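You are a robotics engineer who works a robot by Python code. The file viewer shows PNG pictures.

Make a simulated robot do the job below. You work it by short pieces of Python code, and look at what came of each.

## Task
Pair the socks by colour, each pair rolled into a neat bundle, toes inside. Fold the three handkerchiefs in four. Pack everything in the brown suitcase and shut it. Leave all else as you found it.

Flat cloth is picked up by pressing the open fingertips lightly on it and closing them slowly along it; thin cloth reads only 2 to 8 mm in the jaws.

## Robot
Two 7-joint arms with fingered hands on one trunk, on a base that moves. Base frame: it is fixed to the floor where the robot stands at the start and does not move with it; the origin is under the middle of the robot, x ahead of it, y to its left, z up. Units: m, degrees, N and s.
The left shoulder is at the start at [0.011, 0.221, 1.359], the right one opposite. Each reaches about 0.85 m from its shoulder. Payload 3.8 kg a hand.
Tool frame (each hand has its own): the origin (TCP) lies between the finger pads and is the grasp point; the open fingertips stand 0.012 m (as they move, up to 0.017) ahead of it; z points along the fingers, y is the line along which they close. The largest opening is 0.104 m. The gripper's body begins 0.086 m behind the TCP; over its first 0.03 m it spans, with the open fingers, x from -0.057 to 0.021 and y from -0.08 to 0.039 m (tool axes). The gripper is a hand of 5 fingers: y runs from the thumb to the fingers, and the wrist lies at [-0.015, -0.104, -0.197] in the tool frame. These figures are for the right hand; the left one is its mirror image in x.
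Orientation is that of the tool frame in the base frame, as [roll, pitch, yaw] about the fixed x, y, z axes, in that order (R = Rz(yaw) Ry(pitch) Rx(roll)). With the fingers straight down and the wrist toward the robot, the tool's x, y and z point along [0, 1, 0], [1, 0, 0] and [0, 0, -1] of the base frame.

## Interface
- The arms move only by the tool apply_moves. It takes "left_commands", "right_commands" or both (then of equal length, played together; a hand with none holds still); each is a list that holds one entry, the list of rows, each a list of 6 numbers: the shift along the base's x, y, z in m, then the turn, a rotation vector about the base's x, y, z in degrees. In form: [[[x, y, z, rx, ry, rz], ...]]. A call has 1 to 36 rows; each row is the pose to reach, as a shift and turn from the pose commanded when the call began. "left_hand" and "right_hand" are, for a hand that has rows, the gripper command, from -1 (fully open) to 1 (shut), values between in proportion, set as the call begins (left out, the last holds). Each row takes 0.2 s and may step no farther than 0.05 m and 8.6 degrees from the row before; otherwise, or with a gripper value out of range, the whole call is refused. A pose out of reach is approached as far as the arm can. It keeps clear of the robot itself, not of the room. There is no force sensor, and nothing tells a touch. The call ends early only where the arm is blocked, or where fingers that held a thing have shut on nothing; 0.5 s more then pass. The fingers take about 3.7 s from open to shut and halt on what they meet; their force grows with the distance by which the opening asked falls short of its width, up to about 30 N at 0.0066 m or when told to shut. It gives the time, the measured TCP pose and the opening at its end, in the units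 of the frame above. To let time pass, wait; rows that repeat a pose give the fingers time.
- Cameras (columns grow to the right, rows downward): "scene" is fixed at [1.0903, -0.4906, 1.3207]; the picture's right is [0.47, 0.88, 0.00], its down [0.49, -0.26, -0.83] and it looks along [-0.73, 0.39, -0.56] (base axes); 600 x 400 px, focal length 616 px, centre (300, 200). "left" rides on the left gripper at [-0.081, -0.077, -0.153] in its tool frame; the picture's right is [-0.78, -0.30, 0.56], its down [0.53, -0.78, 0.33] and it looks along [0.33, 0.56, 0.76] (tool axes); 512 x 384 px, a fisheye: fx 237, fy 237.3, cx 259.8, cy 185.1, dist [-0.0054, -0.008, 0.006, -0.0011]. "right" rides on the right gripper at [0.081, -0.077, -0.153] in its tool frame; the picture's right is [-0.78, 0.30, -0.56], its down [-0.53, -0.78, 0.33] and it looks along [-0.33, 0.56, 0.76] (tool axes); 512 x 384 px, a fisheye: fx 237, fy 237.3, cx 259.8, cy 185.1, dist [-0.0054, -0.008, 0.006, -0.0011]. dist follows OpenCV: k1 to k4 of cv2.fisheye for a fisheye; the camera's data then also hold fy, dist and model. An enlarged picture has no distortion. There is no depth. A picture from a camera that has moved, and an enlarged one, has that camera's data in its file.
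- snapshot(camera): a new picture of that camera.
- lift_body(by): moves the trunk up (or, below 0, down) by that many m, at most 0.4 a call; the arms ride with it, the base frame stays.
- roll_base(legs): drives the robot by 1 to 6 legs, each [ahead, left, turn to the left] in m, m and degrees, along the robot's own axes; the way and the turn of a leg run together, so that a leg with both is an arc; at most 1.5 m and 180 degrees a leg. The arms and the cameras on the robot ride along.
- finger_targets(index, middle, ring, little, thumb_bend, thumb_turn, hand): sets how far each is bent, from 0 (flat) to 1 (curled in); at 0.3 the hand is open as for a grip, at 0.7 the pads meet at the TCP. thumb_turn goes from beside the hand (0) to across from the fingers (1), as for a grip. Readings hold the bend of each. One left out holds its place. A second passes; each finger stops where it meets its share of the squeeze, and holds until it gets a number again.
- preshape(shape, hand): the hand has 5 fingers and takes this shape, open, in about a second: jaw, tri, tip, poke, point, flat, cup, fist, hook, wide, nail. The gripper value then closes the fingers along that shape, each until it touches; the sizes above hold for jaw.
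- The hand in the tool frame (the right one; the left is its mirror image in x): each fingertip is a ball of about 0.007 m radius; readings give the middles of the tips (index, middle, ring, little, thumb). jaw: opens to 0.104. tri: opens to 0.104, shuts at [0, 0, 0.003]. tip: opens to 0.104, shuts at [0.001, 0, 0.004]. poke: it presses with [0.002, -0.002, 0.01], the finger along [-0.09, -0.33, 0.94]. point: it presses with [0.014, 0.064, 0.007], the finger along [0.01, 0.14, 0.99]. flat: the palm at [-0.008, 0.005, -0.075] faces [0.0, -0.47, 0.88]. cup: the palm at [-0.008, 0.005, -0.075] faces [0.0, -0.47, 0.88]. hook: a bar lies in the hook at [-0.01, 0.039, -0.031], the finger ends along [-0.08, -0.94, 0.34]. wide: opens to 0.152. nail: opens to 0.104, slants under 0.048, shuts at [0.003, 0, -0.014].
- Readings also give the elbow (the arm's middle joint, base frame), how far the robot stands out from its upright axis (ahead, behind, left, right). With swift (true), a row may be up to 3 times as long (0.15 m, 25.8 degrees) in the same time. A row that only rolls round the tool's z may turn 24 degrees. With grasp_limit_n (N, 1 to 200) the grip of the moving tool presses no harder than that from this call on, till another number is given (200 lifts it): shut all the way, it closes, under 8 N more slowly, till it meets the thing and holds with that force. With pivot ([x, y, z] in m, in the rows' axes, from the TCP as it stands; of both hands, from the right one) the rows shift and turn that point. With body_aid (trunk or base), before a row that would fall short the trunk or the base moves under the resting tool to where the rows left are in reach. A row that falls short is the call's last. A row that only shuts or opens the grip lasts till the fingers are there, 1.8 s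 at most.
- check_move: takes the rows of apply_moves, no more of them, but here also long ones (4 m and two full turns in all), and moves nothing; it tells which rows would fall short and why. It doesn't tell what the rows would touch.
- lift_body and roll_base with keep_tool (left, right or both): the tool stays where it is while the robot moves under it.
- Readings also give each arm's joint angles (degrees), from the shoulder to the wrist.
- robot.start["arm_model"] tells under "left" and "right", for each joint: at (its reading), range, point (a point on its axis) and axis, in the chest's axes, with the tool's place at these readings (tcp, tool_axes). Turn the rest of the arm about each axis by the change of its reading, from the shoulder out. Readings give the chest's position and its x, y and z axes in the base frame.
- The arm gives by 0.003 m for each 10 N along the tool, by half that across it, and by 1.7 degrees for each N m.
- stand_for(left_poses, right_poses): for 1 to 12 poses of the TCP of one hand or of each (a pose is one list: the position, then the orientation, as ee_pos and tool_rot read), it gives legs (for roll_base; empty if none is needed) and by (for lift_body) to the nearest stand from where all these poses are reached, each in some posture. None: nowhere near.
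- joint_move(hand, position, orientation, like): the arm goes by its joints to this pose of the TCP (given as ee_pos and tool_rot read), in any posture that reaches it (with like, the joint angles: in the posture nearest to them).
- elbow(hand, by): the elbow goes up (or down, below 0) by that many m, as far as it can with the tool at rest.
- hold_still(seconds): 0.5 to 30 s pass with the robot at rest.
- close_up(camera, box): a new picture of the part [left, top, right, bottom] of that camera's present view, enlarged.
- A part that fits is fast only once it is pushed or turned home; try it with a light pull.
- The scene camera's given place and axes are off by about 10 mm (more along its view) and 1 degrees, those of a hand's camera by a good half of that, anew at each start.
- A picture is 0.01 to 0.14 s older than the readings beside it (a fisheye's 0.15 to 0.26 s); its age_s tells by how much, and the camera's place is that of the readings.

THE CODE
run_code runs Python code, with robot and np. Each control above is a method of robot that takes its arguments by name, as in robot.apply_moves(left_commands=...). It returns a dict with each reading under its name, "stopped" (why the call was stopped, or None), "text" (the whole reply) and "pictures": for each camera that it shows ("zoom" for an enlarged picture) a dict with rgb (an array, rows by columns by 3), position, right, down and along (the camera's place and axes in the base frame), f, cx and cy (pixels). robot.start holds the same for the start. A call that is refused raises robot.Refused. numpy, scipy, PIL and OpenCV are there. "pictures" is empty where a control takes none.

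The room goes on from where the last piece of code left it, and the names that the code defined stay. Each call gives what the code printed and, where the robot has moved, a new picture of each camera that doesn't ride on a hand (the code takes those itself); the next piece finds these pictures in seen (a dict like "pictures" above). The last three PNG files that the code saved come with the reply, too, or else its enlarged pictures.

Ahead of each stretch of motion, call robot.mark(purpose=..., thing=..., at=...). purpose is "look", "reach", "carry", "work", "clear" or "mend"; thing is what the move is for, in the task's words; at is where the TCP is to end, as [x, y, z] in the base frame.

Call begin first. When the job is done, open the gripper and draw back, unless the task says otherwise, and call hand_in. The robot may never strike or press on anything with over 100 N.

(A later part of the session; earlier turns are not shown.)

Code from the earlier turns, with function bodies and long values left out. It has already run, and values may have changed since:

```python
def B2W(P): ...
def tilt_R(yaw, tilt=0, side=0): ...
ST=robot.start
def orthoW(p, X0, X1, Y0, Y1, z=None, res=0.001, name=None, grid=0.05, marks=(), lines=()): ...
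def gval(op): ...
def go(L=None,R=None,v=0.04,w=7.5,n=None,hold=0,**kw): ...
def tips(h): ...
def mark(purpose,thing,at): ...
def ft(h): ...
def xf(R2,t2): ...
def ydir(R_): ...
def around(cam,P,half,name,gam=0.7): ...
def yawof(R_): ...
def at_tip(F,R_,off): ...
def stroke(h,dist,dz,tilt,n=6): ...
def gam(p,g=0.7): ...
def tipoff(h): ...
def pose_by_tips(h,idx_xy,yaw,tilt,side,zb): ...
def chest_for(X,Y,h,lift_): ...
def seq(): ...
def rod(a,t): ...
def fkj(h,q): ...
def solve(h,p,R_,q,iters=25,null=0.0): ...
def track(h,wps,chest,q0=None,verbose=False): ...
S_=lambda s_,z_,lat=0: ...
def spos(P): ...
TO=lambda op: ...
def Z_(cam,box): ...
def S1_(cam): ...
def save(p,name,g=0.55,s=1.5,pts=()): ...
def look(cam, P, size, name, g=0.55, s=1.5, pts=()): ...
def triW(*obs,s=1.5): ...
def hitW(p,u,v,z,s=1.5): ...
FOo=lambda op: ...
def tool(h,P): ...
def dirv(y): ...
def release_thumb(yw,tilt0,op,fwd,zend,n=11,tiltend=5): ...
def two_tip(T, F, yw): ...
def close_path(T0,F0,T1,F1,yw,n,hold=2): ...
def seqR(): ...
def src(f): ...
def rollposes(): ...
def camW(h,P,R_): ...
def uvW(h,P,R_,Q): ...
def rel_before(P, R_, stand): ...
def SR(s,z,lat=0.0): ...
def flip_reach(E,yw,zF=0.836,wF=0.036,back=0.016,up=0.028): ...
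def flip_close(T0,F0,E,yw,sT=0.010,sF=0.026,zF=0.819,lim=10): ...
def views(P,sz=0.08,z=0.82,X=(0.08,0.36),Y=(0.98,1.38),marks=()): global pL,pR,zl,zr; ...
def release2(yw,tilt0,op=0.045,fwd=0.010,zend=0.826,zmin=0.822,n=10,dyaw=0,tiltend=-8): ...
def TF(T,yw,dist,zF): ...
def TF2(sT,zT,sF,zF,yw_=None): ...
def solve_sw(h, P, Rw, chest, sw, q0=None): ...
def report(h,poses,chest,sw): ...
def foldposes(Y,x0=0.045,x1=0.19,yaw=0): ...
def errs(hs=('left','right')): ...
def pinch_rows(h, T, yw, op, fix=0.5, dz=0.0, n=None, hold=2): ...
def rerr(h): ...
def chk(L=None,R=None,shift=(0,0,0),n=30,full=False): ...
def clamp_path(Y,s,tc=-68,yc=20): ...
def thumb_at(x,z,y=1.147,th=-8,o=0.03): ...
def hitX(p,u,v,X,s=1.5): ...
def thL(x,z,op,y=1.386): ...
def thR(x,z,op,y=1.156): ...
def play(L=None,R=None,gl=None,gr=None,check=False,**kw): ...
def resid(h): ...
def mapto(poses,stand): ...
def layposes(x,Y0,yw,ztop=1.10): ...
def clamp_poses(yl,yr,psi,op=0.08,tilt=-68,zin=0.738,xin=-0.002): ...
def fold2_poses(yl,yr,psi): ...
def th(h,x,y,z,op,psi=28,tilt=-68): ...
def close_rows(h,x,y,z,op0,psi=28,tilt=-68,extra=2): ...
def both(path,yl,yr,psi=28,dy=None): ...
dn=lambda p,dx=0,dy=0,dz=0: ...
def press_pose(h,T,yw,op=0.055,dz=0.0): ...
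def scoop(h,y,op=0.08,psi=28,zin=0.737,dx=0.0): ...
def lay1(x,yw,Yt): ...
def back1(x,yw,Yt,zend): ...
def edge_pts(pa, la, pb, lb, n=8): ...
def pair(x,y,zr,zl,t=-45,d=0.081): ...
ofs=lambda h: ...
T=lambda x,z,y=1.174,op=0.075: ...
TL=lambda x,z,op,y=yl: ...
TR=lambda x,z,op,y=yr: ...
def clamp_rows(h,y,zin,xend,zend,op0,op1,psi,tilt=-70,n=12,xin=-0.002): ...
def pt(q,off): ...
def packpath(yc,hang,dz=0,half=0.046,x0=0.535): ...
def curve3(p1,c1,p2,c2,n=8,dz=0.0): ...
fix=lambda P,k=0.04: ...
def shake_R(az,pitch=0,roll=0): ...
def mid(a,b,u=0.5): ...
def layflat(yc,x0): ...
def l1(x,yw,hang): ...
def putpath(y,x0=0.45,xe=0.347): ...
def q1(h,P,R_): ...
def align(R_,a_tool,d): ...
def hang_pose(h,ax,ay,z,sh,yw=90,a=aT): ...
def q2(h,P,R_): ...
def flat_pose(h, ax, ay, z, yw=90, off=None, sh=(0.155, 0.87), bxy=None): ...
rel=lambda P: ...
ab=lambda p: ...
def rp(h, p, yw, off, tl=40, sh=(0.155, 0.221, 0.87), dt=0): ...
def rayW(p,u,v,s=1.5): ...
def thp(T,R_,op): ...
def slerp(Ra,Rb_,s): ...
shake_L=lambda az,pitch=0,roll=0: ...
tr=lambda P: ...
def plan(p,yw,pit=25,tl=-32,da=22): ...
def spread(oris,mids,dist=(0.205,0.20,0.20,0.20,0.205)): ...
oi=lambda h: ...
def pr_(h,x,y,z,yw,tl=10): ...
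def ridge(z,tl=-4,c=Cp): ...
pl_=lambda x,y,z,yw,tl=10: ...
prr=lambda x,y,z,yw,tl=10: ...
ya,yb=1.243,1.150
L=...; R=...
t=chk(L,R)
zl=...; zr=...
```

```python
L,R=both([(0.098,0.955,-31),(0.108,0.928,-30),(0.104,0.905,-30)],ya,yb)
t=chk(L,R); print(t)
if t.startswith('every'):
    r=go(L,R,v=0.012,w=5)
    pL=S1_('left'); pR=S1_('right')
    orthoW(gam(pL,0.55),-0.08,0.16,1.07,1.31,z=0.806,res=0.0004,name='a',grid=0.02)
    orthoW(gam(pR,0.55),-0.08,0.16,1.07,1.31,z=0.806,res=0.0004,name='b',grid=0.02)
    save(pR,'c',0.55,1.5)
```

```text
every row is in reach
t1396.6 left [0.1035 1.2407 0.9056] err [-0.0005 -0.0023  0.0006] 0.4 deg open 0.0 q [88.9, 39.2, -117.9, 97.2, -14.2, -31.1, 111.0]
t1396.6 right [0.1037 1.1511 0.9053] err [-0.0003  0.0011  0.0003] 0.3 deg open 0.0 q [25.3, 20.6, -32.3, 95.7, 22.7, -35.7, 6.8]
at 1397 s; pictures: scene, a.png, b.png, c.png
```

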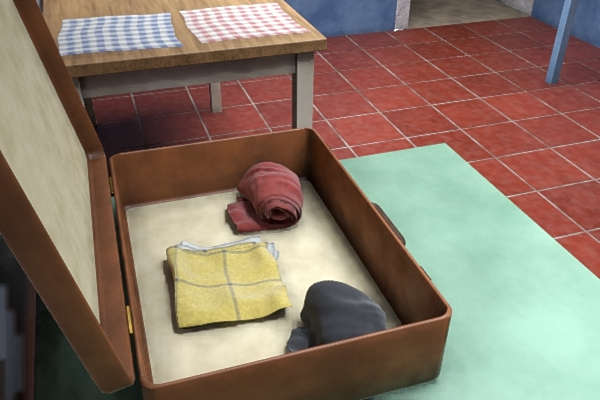

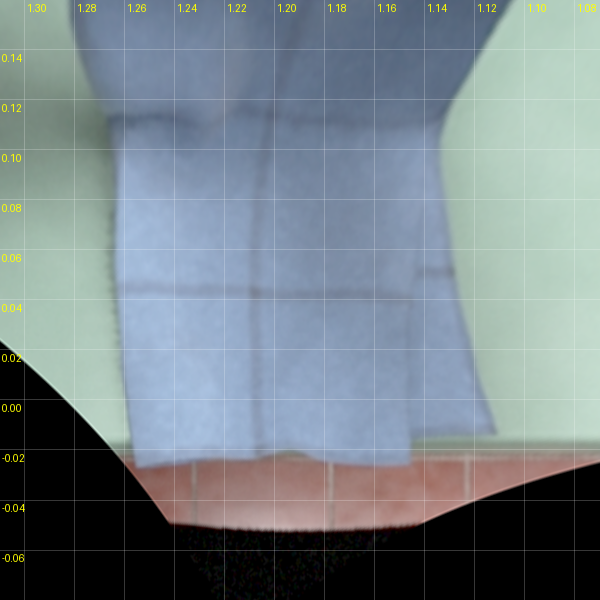

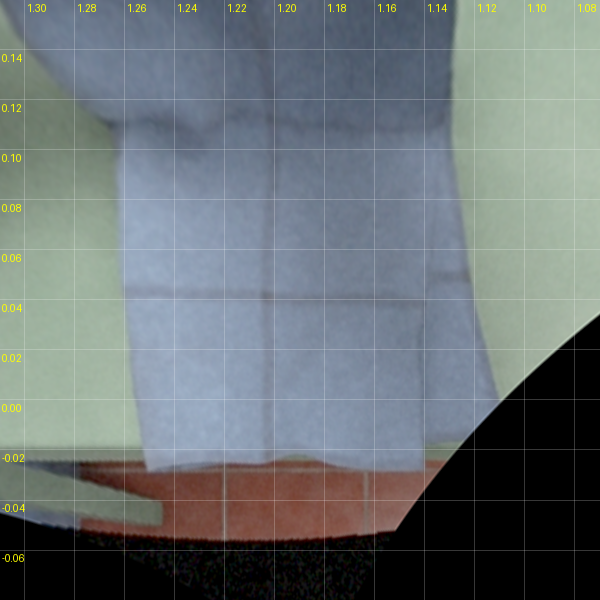

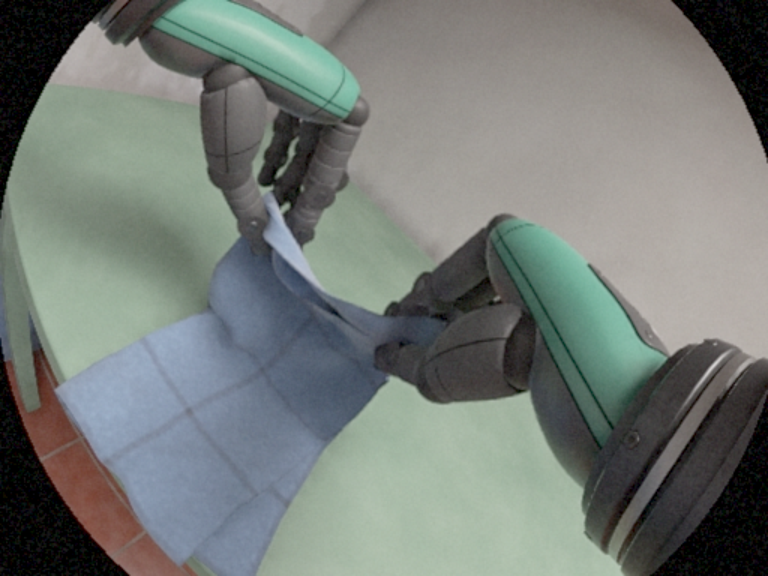

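```python
L,R=both([(0.064,0.897,-34),(0.022,0.870,-43),(-0.006,0.836,-52)],ya-0.002,yb-0.003)
t=chk(L,R); print(t)
if t.startswith('every'):
    mark('work','blue handkerchief',R[-1][0])
    r=go(L,R,v=0.012,w=5); errs()
    zl=look('left',[-0.01,1.18,0.80],0.085,'a',g=0.5); zr=look('right',[-0.01,1.2,0.80],0.085,'b',g=0.5)
```

```text
every row is in reach
t1399.6 left [-0.0062  1.2381  0.8373] err [-0.0002 -0.0029  0.0013] 0.3 deg open 0.0 q [61.6, 42.6, -115.9, 100.3, -66.1, -59.3, 135.0]
t1399.6 right [-0.0067  1.147   0.8362] err [-0.0007 -0.      0.0002] 0.3 deg open 0.0 q [-4.9, 20.4, -26.6, 99.5, 8.6, 6.6, 5.6]
left z cmd 0.8360 meas 0.8373 tips z [0.8383 0.8379 0.8381 0.8452 0.827 ] tool [[-0.0077, 0.005, 0.0049], [0.0112, 0.0038, 0.0038], [-0.0004, -0.0096, 0.0044]]
right z cmd 0.8360 meas 0.8362 tips z [0.8374 0.8344 0.8359 0.845  0.8283] tool [[0.0078, 0.0051, 0.0046], [-0.0109, 0.0014, 0.0046], [0.0011, -0.0071, 0.0038]]
at 1400 s; pictures: scene, a.png, b.png
```

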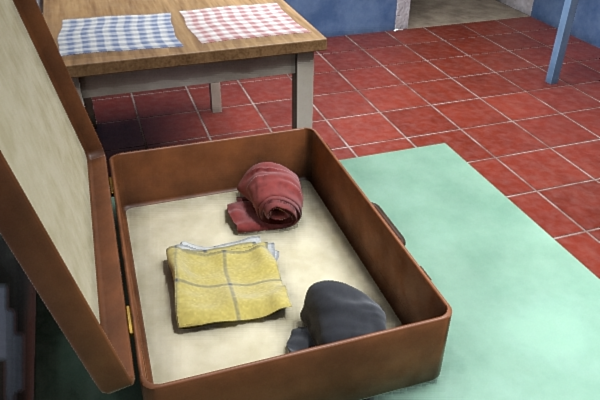

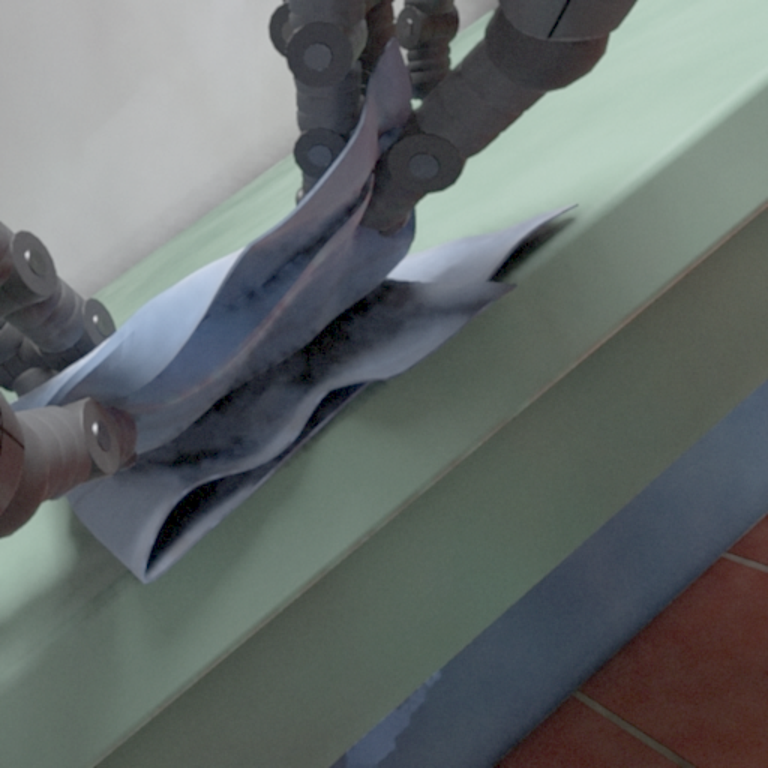

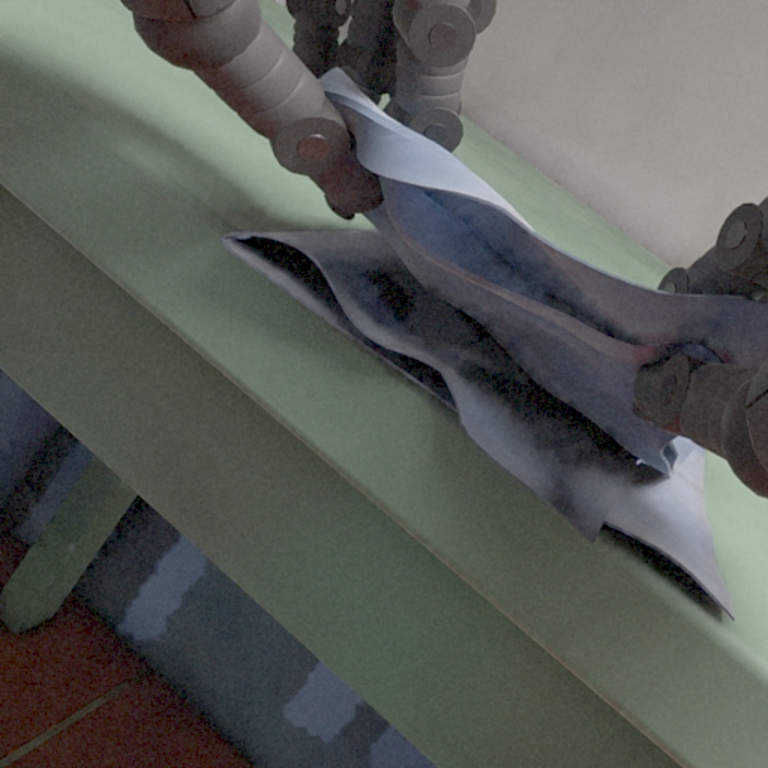

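```python
for nm,a,b in [('low crease corner',(146,581),(224,238)),('low near corner',(515,286),(594,540)),('low far corner',(577,206),(733,617)),('top hem mid',(243,253),(534,232)),('top2 hem mid',(262,335),(505,295))]:
    print(nm,triW((zl,*a),(zr,*b)))
print('top open corner',[hitX(zl,394,38,x) for x in (-0.02,-0.03)],'top crease corner',[hitX(zr,333,68,x) for x in (-0.02,-0.03)])
print(B2W(zl['position']),B2W(zr['position']))
```

```text
low crease corner (array([-0.0273,  1.2535,  0.7986]), array([0.0013, 0.0013]))
low near corner (array([-0.0233,  1.1383,  0.7969]), array([0.0006, 0.0006]))
low far corner (array([-0.0107,  1.1017,  0.7981]), array([0.0005, 0.0005]))
top hem mid (array([-0.0224,  1.1912,  0.8442]), array([0.0014, 0.0014]))
top2 hem mid (array([-0.0045,  1.1935,  0.8223]), array([0.0026, 0.0026]))
top open corner [array([-0.02  ,  1.1261,  0.8639]), array([-0.03  ,  1.1332,  0.8642])] top crease corner [array([-0.02  ,  1.2594,  0.8484]), array([-0.03  ,  1.2526,  0.8498])]
[-0.1894  1.2475  0.8678] [-0.1952  1.1395  0.8732]
at 1400 s; pictures: none, as the robot has not moved
```

```python
y1,y2=ya-0.003,yb-0.003
L,R=both([(-0.007,0.833,-53)],y1,y2)
L2,R2=both([(-0.034,0.829,-54),(-0.062,0.826,-58),(-0.082,0.83,-58)],y1,y2,dy=[0.008,0.018,0.024])
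t=chk(L+L2,R+R2); print(t)
if t.startswith('every'):
    mark('clear','blue handkerchief',R2[-1][0])
    r=play(L*2,R*2,gl=gval(0.028),gr=gval(0.028))
    r=go(L2,R2,v=0.012)
    zl=look('left',[0.0,1.18,0.80],0.085,'a',g=0.5); zr=look('right',[0.0,1.2,0.80],0.085,'b',g=0.5)
    orthoW(gam(S1_('right'),0.55),-0.08,0.16,1.07,1.31,z=0.81,res=0.0004,name='c',grid=0.02)
```

```text
every row is in reach
t1400.5 left [-0.0078  1.2395  0.8332] err [-0.0008 -0.0005  0.0002] 0.4 deg open 0.0267 q [60.9, 42.3, -116.0, 99.4, -67.3, -60.0, 135.8]
t1400.5 right [-0.0069  1.146   0.8337] err [ 0.0001 -0.001   0.0007] 0.2 deg open 0.0255 q [-5.0, 20.2, -26.7, 98.4, 8.3, 8.8, 5.4]
t1402.6 left [-0.0823  1.2631  0.8302] err [-0.0003 -0.0009  0.0002] 0.3 deg open 0.0293 q [54.7, 47.3, -120.2, 105.2, -78.6, -71.4, 135.8]
t1402.6 right [-0.0817  1.1223  0.8305] err [ 0.0003 -0.0007  0.0005] 0.2 deg open 0.0299 q [-19.4, 23.7, -23.0, 104.5, 7.8, 21.1, 3.4]
at 1403 s; pictures: scene, a.png, b.png, c.png
```

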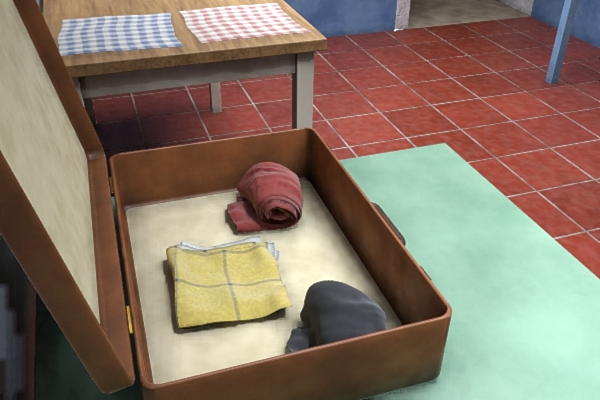

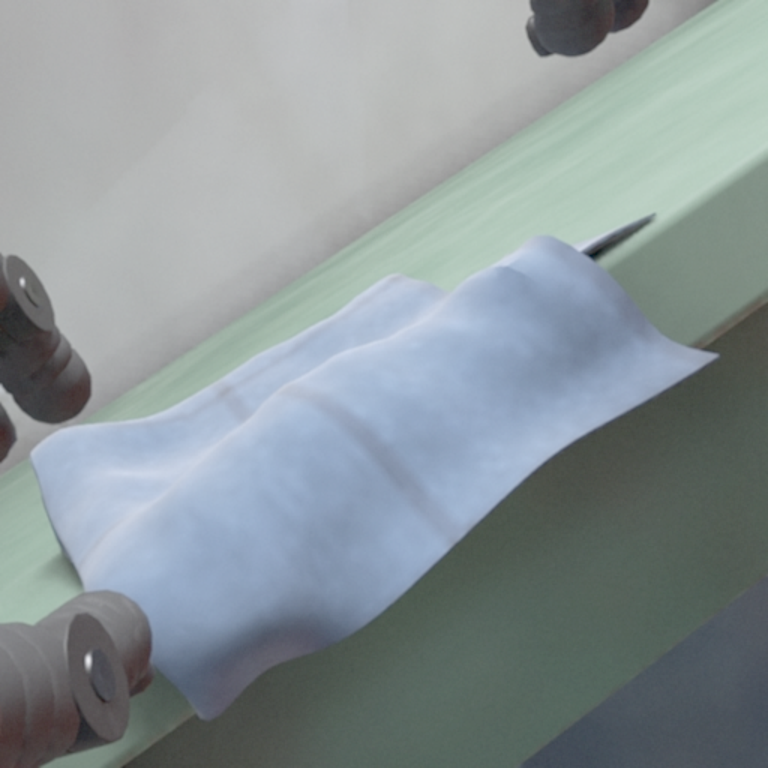

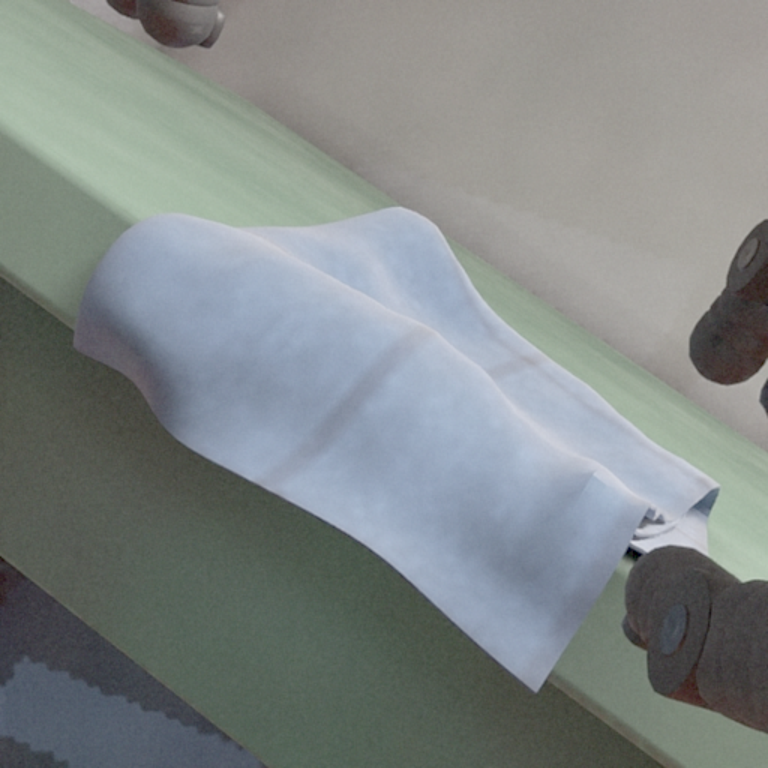

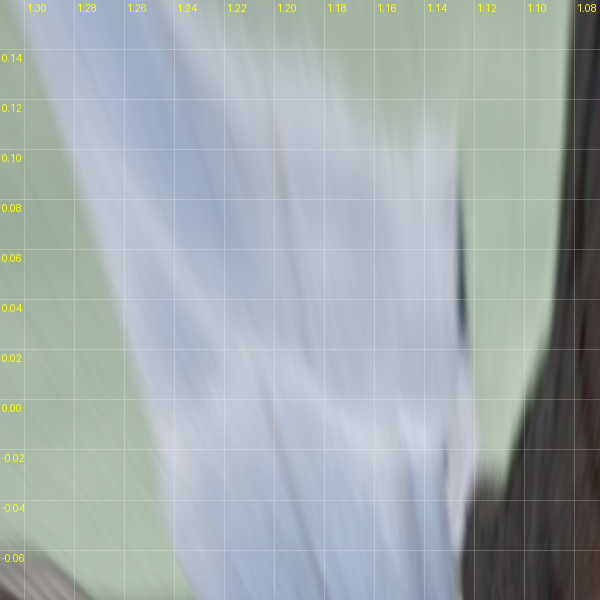

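```python
for nm,a,b in [('top crease corner',(207,718),(75,346)),('top open corner',(719,354),(538,692)),('top mid',(452,546),(262,486)),('fold mid',(228,385),(530,360)),('fold left',(33,455),(400,207)),('fold right',(395,274),(718,488)),('ridge',(290,386),(432,330))]:
    print(nm,triW((zl,*a),(zr,*b)))
print(hitW(zl,655,214,0.80))
z1=look('left',[-0.02,1.125,0.795],0.04,'a',g=0.5); z2=look('right',[-0.01,1.13,0.795],0.045,'b',g=0.5)
```

```text
top crease corner (array([-0.0263,  1.2591,  0.7674]), array([0.001, 0.001]))
top open corner (array([-0.0418,  1.1291,  0.7714]), array([0.001, 0.001]))
top mid (array([-0.0398,  1.1996,  0.7711]), array([0.0012, 0.0012]))
fold mid (array([0.0741, 1.1931, 0.8114]), array([0.0005, 0.0005]))
fold left (array([0.073 , 1.2541, 0.8272]), array([0.0013, 0.0013]))
fold right (array([0.0842, 1.1251, 0.8101]), array([0.0007, 0.0007]))
ridge (array([-0.0041,  1.1992,  0.8117]), array([0.0015, 0.0015]))
[-0.0329  1.1169  0.8   ]
at 1403 s; pictures: a.png, b.png
```

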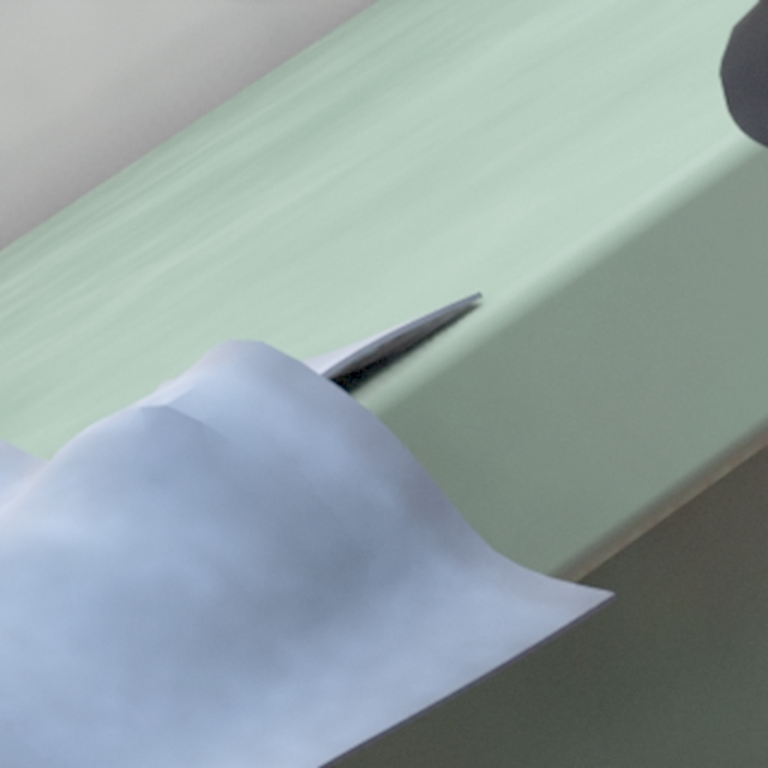

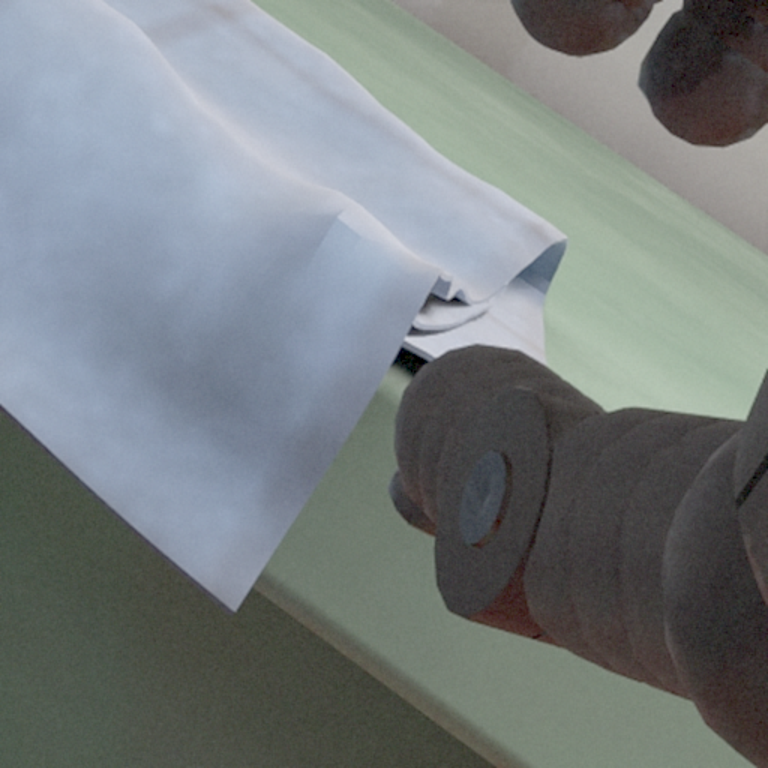

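```python
yl,yr=1.237,1.152
aL,sL,cL=clamp_rows('left',yl,0.742,-0.037,0.793,0.08,0.062,26,n=11,xin=-0.004); aR,sR,cR=clamp_rows('right',yr,0.744,-0.037,0.793,0.08,0.062,28,n=11,xin=-0.006)
pL_=[th('left',-0.09,yl+0.018,0.772,0.08,26,-66),aL[0]]; pR_=[th('right',-0.09,yr-0.018,0.772,0.08,28,-66),aR[0]]
t=chk(pL_+aL+sL+cL,pR_+aR+sR+cR,n=36); print(t)
if t.startswith('every'):
    mark('mend','blue handkerchief',sR[-1][0])
    r=go(pL_+aL[1:2],pR_+aR[1:2],v=0.012,n=10,gl=gval(0.08),gr=gval(0.08))
    zl=look('left',[-0.03,1.16,0.785],0.055,'a',g=0.45); zr=look('right',[-0.03,1.225,0.785],0.055,'b',g=0.45); z3=look('right',[-0.03,1.15,0.785],0.045,'c',g=0.45)
    print(B2W(zl['position']),B2W(zr['position']))
```

```text
every row is in reach
t1405.0 left [-0.0363  1.237   0.7882] err [-0.0005 -0.0009  0.0001] 0.2 deg open 0.0803 q [47.2, 29.4, -117.1, 75.8, -83.9, -82.0, 148.2]
t1405.0 right [-0.0358  1.1505  0.7901] err [ 0.0002 -0.0004 -0.    ] 0.1 deg open 0.0786 q [-3.7, 13.6, -28.3, 74.9, 5.2, 45.1, 3.8]
[-0.2218  1.241   0.7669] [-0.2265  1.1429  0.773 ]
at 1405 s; pictures: scene, a.png, b.png, c.png
```

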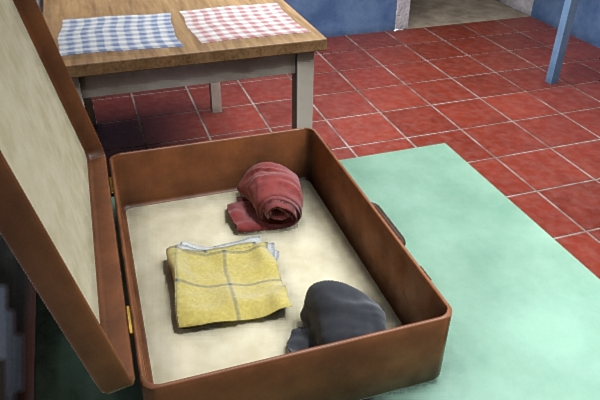

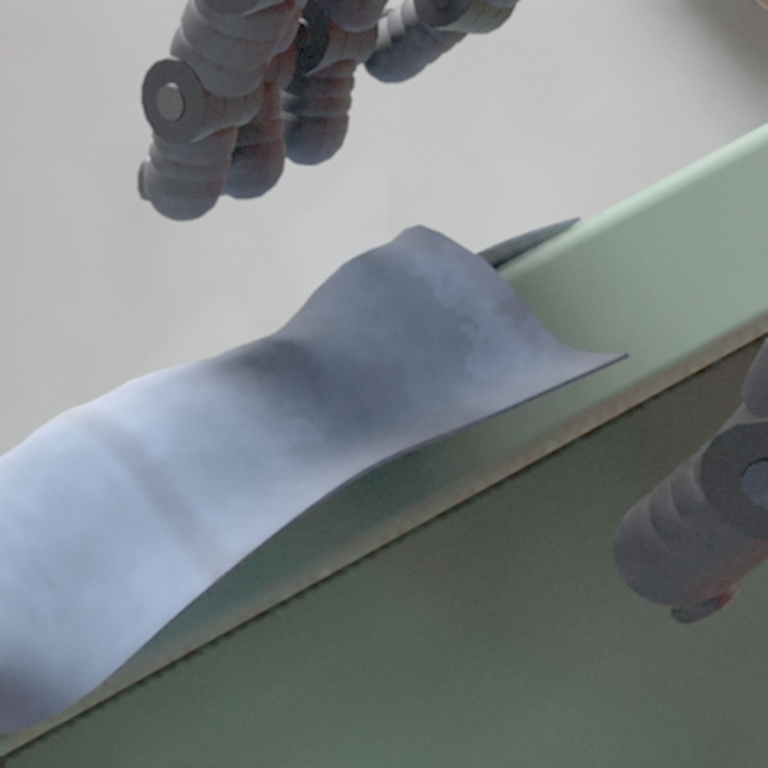

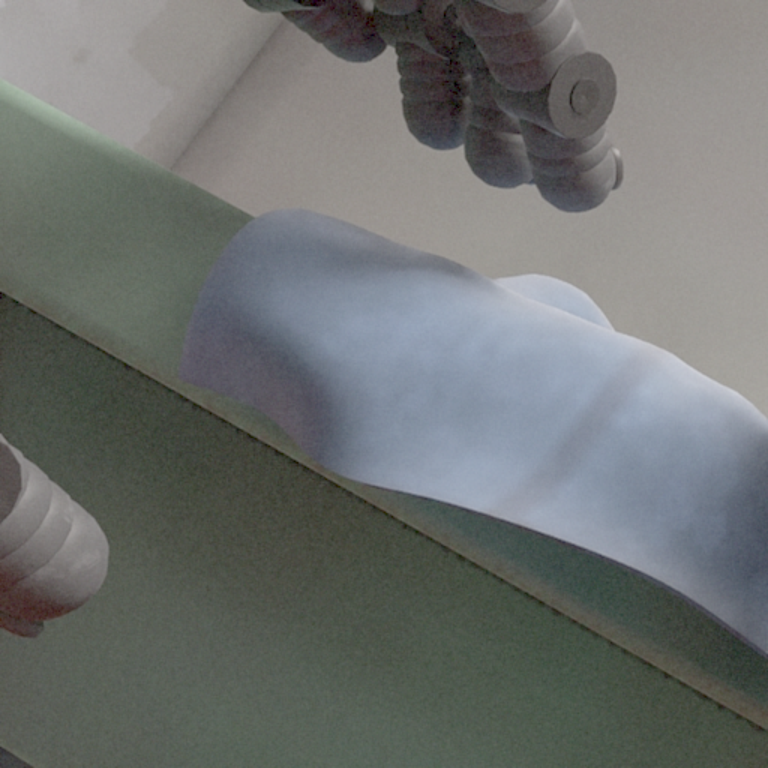

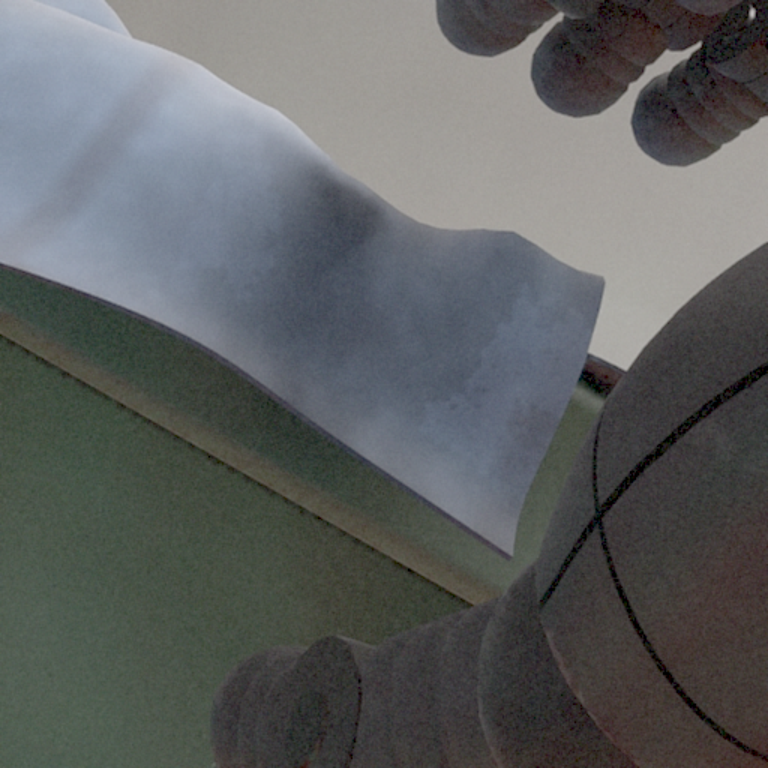

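```python
aL,sL,cL=clamp_rows('left',yl,0.746,-0.034,0.790,0.08,0.062,26,n=10,xin=-0.010); aR,sR,cR=clamp_rows('right',yr,0.746,-0.034,0.790,0.08,0.062,28,n=10,xin=-0.012)
r=go(aL[2:],aR[2:],v=0.016,w=5)
if max(resid('left')[0],resid('right')[0])<0.004:
    r=play(sL,sR,gl=gval(0.062),gr=gval(0.062))
print(tips('left')[4],tips('right')[4])
zl=look('left',[-0.035,1.16,0.80],0.045,'a',g=0.45); zr=look('right',[-0.035,1.225,0.80],0.045,'b',g=0.45); z3=look('right',[-0.035,1.15,0.80],0.04,'c',g=0.45)
```

```text
t1406.3 left [0.0021 1.2306 0.7924] err [-0.0001 -0.0004  0.0003] 0.3 deg open 0.0803 q [48.9, 26.7, -115.1, 70.5, -82.9, -78.2, 151.4]
t1406.3 right [0.     1.1576 0.7914] err [-0.     -0.0007 -0.0007] 0.1 deg open 0.0786 q [2.6, 11.3, -29.0, 68.9, 5.0, 44.5, 5.1]
t1408.7 left [-0.0251  1.232   0.828 ] err [-0.0006 -0.0003  0.0003] 0.3 deg open 0.0629 q [51.6, 33.6, -116.0, 85.2, -82.2, -78.9, 143.6]
t1408.7 right [-0.025   1.1564  0.8275] err [-0.0003 -0.0006 -0.0002] 0.0 deg open 0.0621 q [-5.1, 14.6, -27.5, 83.8, 5.5, 37.7, 3.6]
[-0.0335  1.2372  0.7904] [-0.0344  1.1515  0.79  ]
at 1409 s; pictures: scene, a.png, b.png, c.png
```

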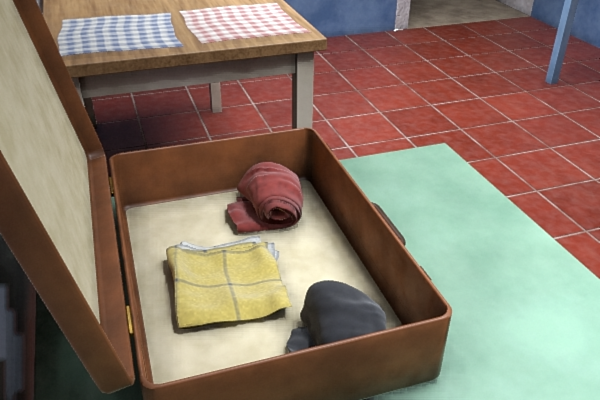

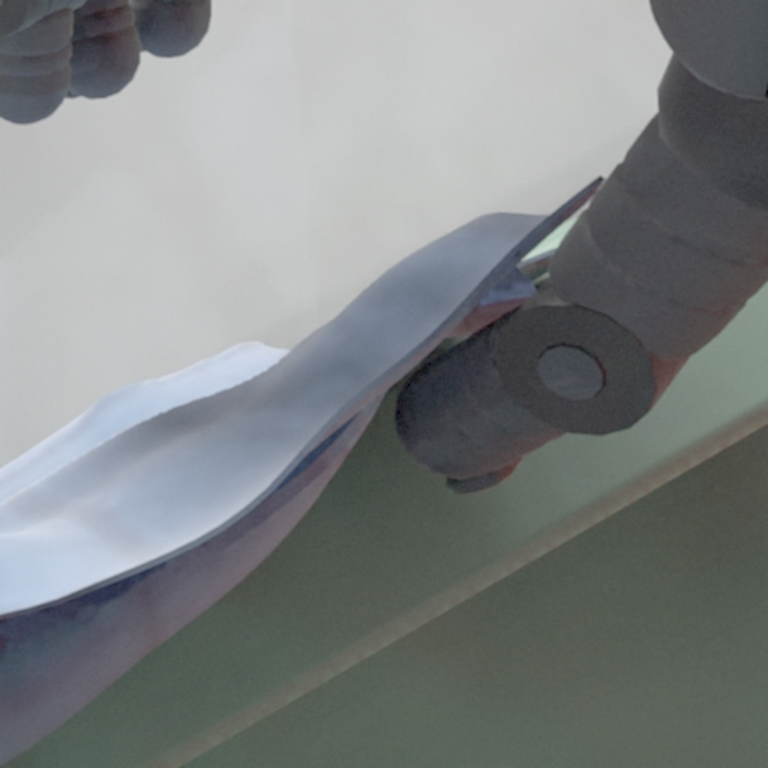

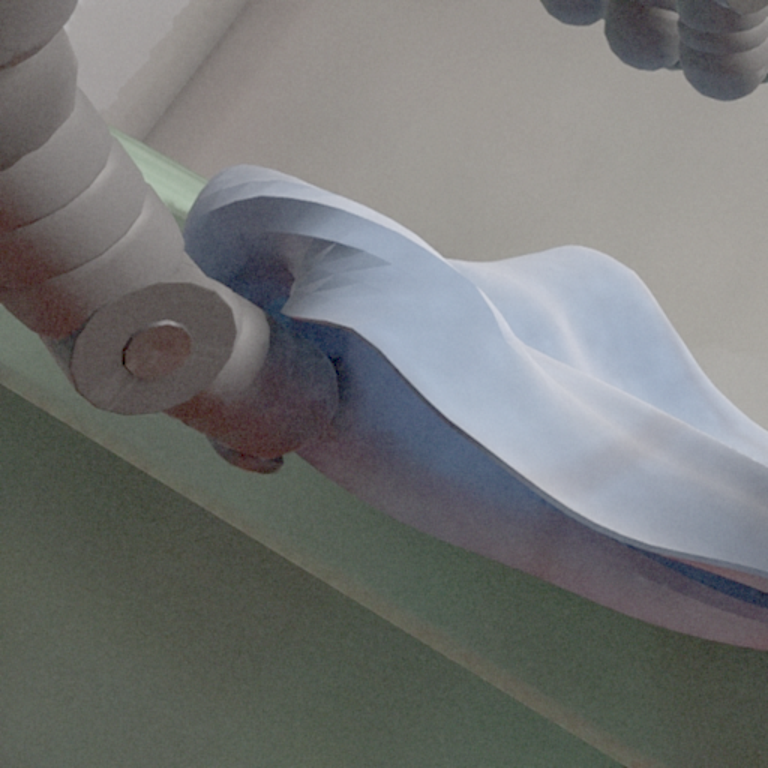

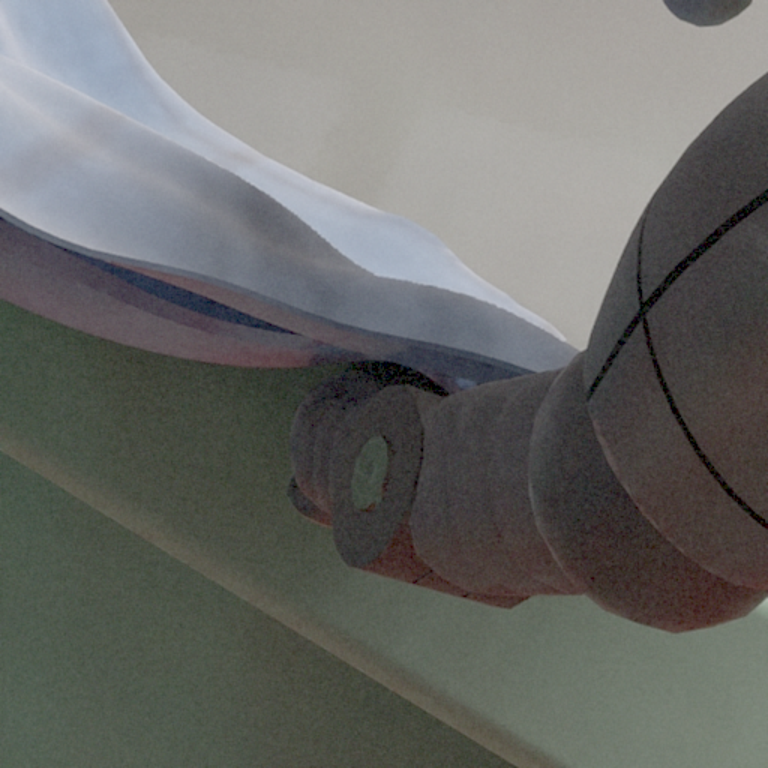

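```python
cL2=[dn(p,min(0.002,0.001*(i+1)),0,min(0.005,0.002*(i+1))) for i,p in enumerate(cL)]; cR2=[dn(p,min(0.002,0.001*(i+1)),0,min(0.005,0.002*(i+1))) for i,p in enumerate(cR)]
r=play(cL2,cR2,gl=1,gr=1,grasp_limit_n=12); print(ST['left_opening'],ST['right_opening'])
L,R=both([(-0.022,0.83,-62),(0.01,0.872,-48),(0.055,0.905,-36)],1.238,1.150)
t=chk(L,R); print(t)
if t.startswith('every'):
    mark('mend','blue handkerchief',R[-1][0])
    r=go(L,R,v=0.013,w=5)
    pL=S1_('left'); pR=S1_('right')
    orthoW(gam(pL,0.55),-0.08,0.16,1.07,1.31,z=0.806,res=0.0004,name='a',grid=0.02)
    zl=look('left',[0.05,1.18,0.86],0.09,'b',g=0.5); zr=look('right',[0.05,1.21,0.86],0.09,'c',g=0.5)
```

```text
t1414.4 left [-0.0327  1.2362  0.8047] err [-0.0006 -0.0008  0.0012] 0.3 deg open 0.0 q [48.7, 31.5, -116.3, 79.9, -83.8, -80.6, 146.3]
t1414.4 right [-0.0323  1.1519  0.8045] err [-0.0002 -0.0001  0.001 ] 0.2 deg open 0.0 q [-4.4, 14.1, -27.9, 78.4, 5.3, 42.5, 3.8]
0.0 0.0
every row is in reach
t1417.3 left [0.0538 1.2355 0.9057] err [-0.0012 -0.0025  0.0007] 0.5 deg open 0.0 q [80.5, 45.6, -113.0, 107.7, -26.7, -39.4, 112.6]
t1417.3 right [0.054  1.1507 0.9054] err [-0.001   0.0007  0.0004] 0.3 deg open 0.0 q [12.9, 22.9, -29.3, 106.7, 15.6, -29.5, 9.7]
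at 1418 s; pictures: scene, a.png, b.png, c.png
```

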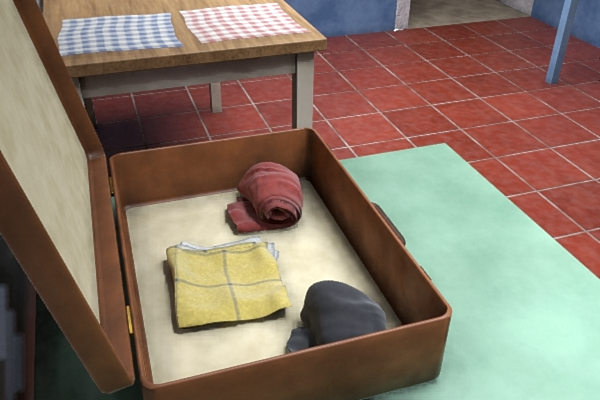

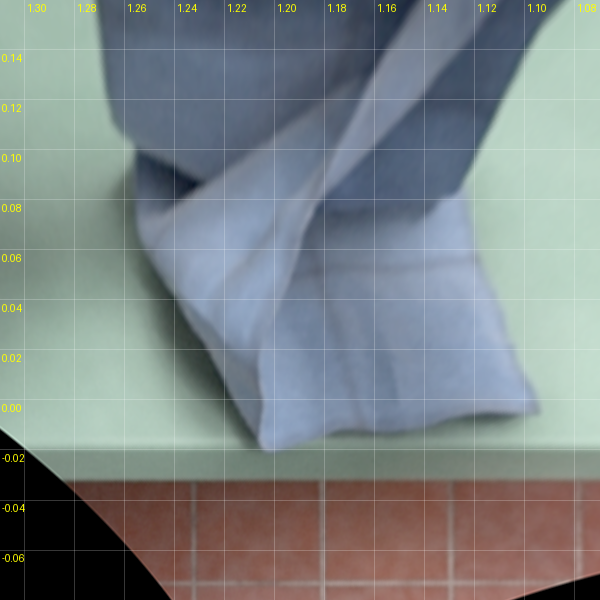

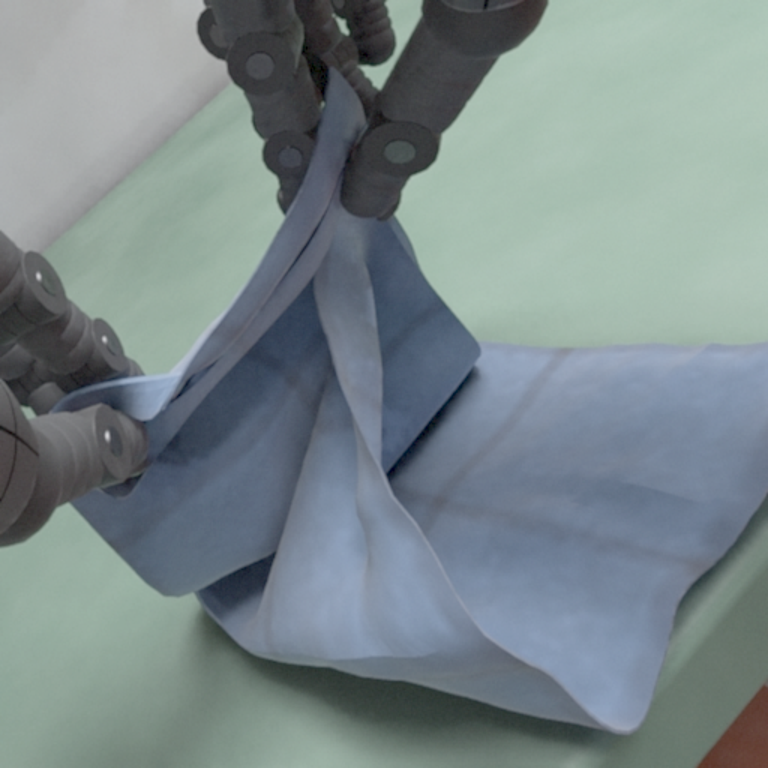

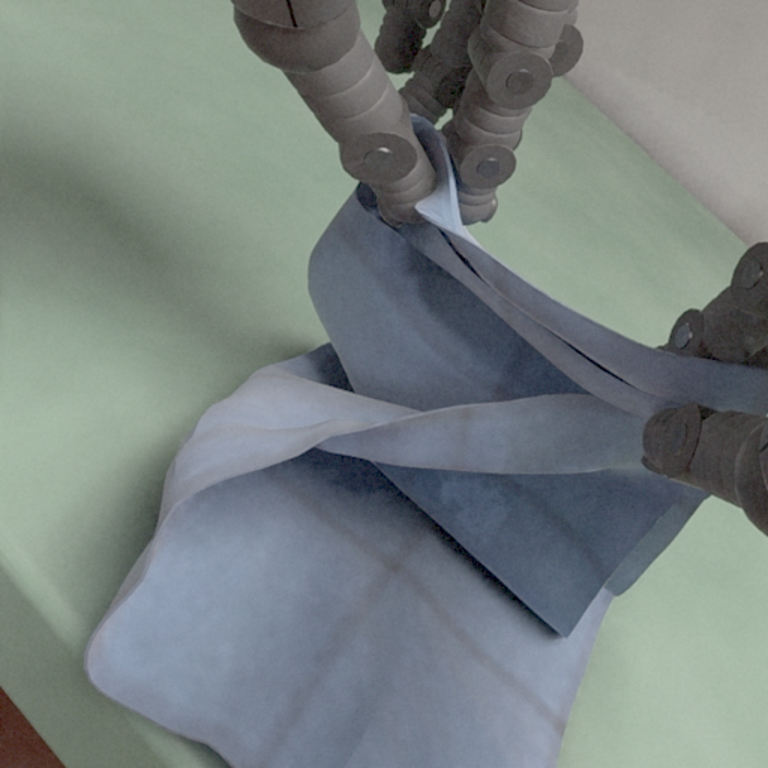

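```python
def two(xl,yl_,xr,yr_,z,t,psi=28,rot=0): return (np.array([xl,yl_,z]),tilt_R(-psi+rot,t)),(np.array([xr,yr_,z]),tilt_R(psi+rot,t))
P=[two(0.050,1.228,0.052,1.140,0.880,-38),two(0.028,1.213,0.033,1.125,0.852,-43,rot=2),two(0.008,1.204,0.014,1.116,0.832,-47,rot=3)]
L=[p[0] for p in P]; R=[p[1] for p in P]
t=chk(L,R); print(t)
if t.startswith('every'):
    mark('mend','blue handkerchief',R[-1][0])
    r=go(L,R,v=0.008,w=4)
    zl=look('left',[0.0,1.15,0.81],0.075,'a',g=0.5); zr=look('right',[0.0,1.18,0.81],0.075,'b',g=0.5)
    save(S1_('left'),'c',0.5,1.5)
```

```text
every row is in reach
t1424.5 left [0.0082 1.2027 0.8329] err [ 0.0002 -0.0013  0.0009] 0.4 deg open 0.0 q [62.5, 36.2, -113.2, 99.0, -52.2, -57.9, 125.4]
t1424.5 right [0.0136 1.1168 0.8321] err [-0.0004  0.0008  0.0001] 0.3 deg open 0.0 q [3.0, 30.9, -31.7, 98.1, 17.9, 2.9, 8.1]
at 1424 s; pictures: scene, a.png, b.png, c.png
```

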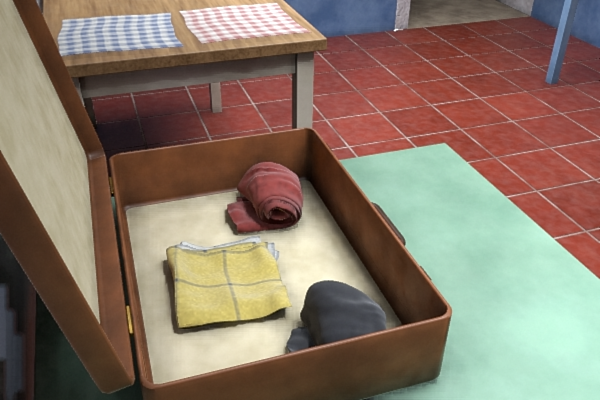

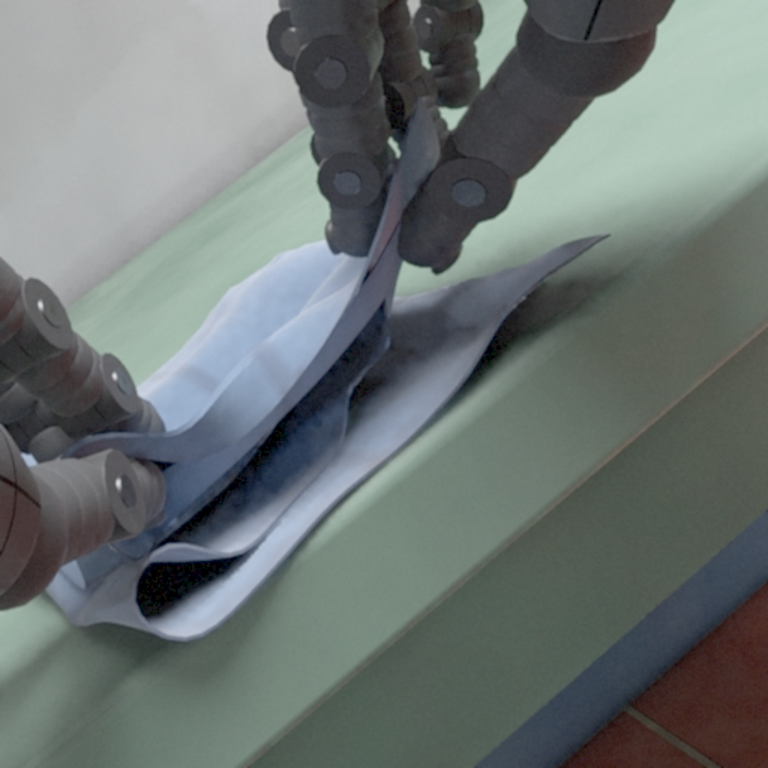

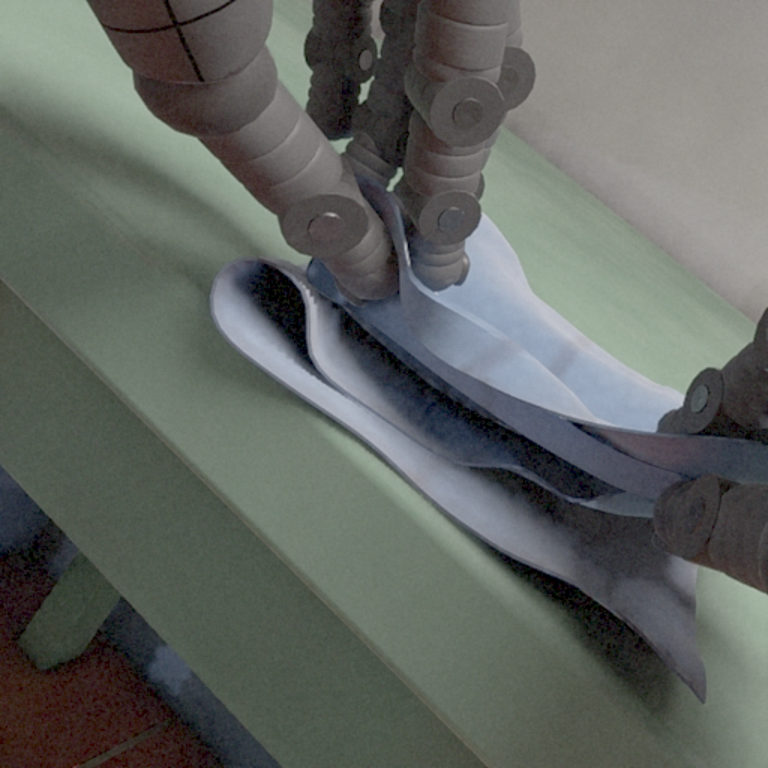

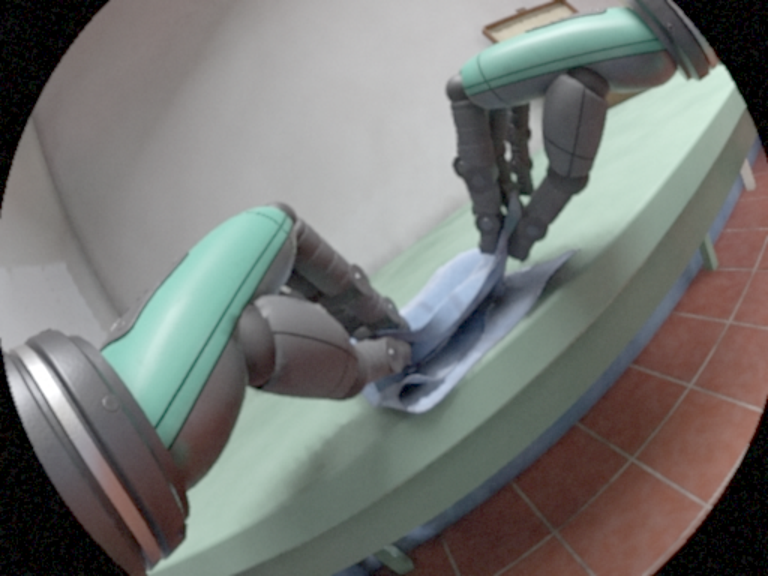

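```python
for nm,a,b in [('bottom corner',(610,236),(704,703)),('loop',(180,640),(211,300)),('third bend',(348,400),(512,467)),('third bend2',(389,345),(577,502)),('fold right',(280,255),(684,398)),('top mid',(290,390),(500,400))]:
    print(nm,triW((zl,*a),(zr,*b)))
print('bottom hem',curve3(zl,[(180,640),(230,612),(290,555),(340,498),(410,440),(470,375),(505,318),(550,272),(610,236)],zr,[(211,300),(235,350),(300,400),(380,455),(460,522),(520,562),(570,582),(640,635),(704,703)],6))
print('top corner R',[hitX(zl,428,97,x) for x in (-0.005,-0.012)],'top crease corner',[hitX(zr,360,178,x) for x in (-0.005,-0.012)])
print(tips('left').round(4),tips('right').round(4))
```

```text
bottom corner (array([-0.0065,  1.088 ,  0.8024]), array([0.0001, 0.0001]))
loop (array([-0.0239,  1.215 ,  0.803 ]), array([0.0008, 0.0008]))
third bend (array([0.0129, 1.1527, 0.8034]), array([0.0006, 0.0006]))
third bend2 (array([0.0152, 1.1359, 0.8066]), array([0.0004, 0.0004]))
fold right (array([0.0467, 1.1356, 0.8342]), array([0.0005, 0.0005]))
top mid (array([0.0093, 1.1633, 0.8153]), array([0.0003, 0.0003]))
bottom hem [[ 0.5055  1.265   0.5268  0.0002 46.    ]
 [-0.0117  1.1921  0.7944  0.     17.    ]
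 [-0.0176  1.1689  0.8006  0.     28.    ]
 [-0.0809  1.1679  0.8337  0.      3.    ]
 [-0.0054  1.1148  0.8028  0.     62.    ]
 [-0.1028  1.154   0.8469  0.      0.    ]]
top corner R [array([-0.005 ,  1.1047,  0.8517]), array([-0.012 ,  1.1088,  0.8528])] top crease corner [array([-0.005 ,  1.2149,  0.8384]), array([-0.012 ,  1.2101,  0.8403])]
[[0.0118 1.1953 0.8335]
 [0.0167 1.2109 0.8313]
 [0.0181 1.2271 0.8311]
 [0.0198 1.2443 0.8425]
 [0.006  1.2031 0.8248]] [[0.0134 1.1256 0.831 ]
 [0.0252 1.1102 0.8309]
 [0.0274 1.0939 0.8315]
 [0.0291 1.0769 0.8415]
 [0.0098 1.1157 0.8213]]
at 1424 s; pictures: none, as the robot has not moved
```

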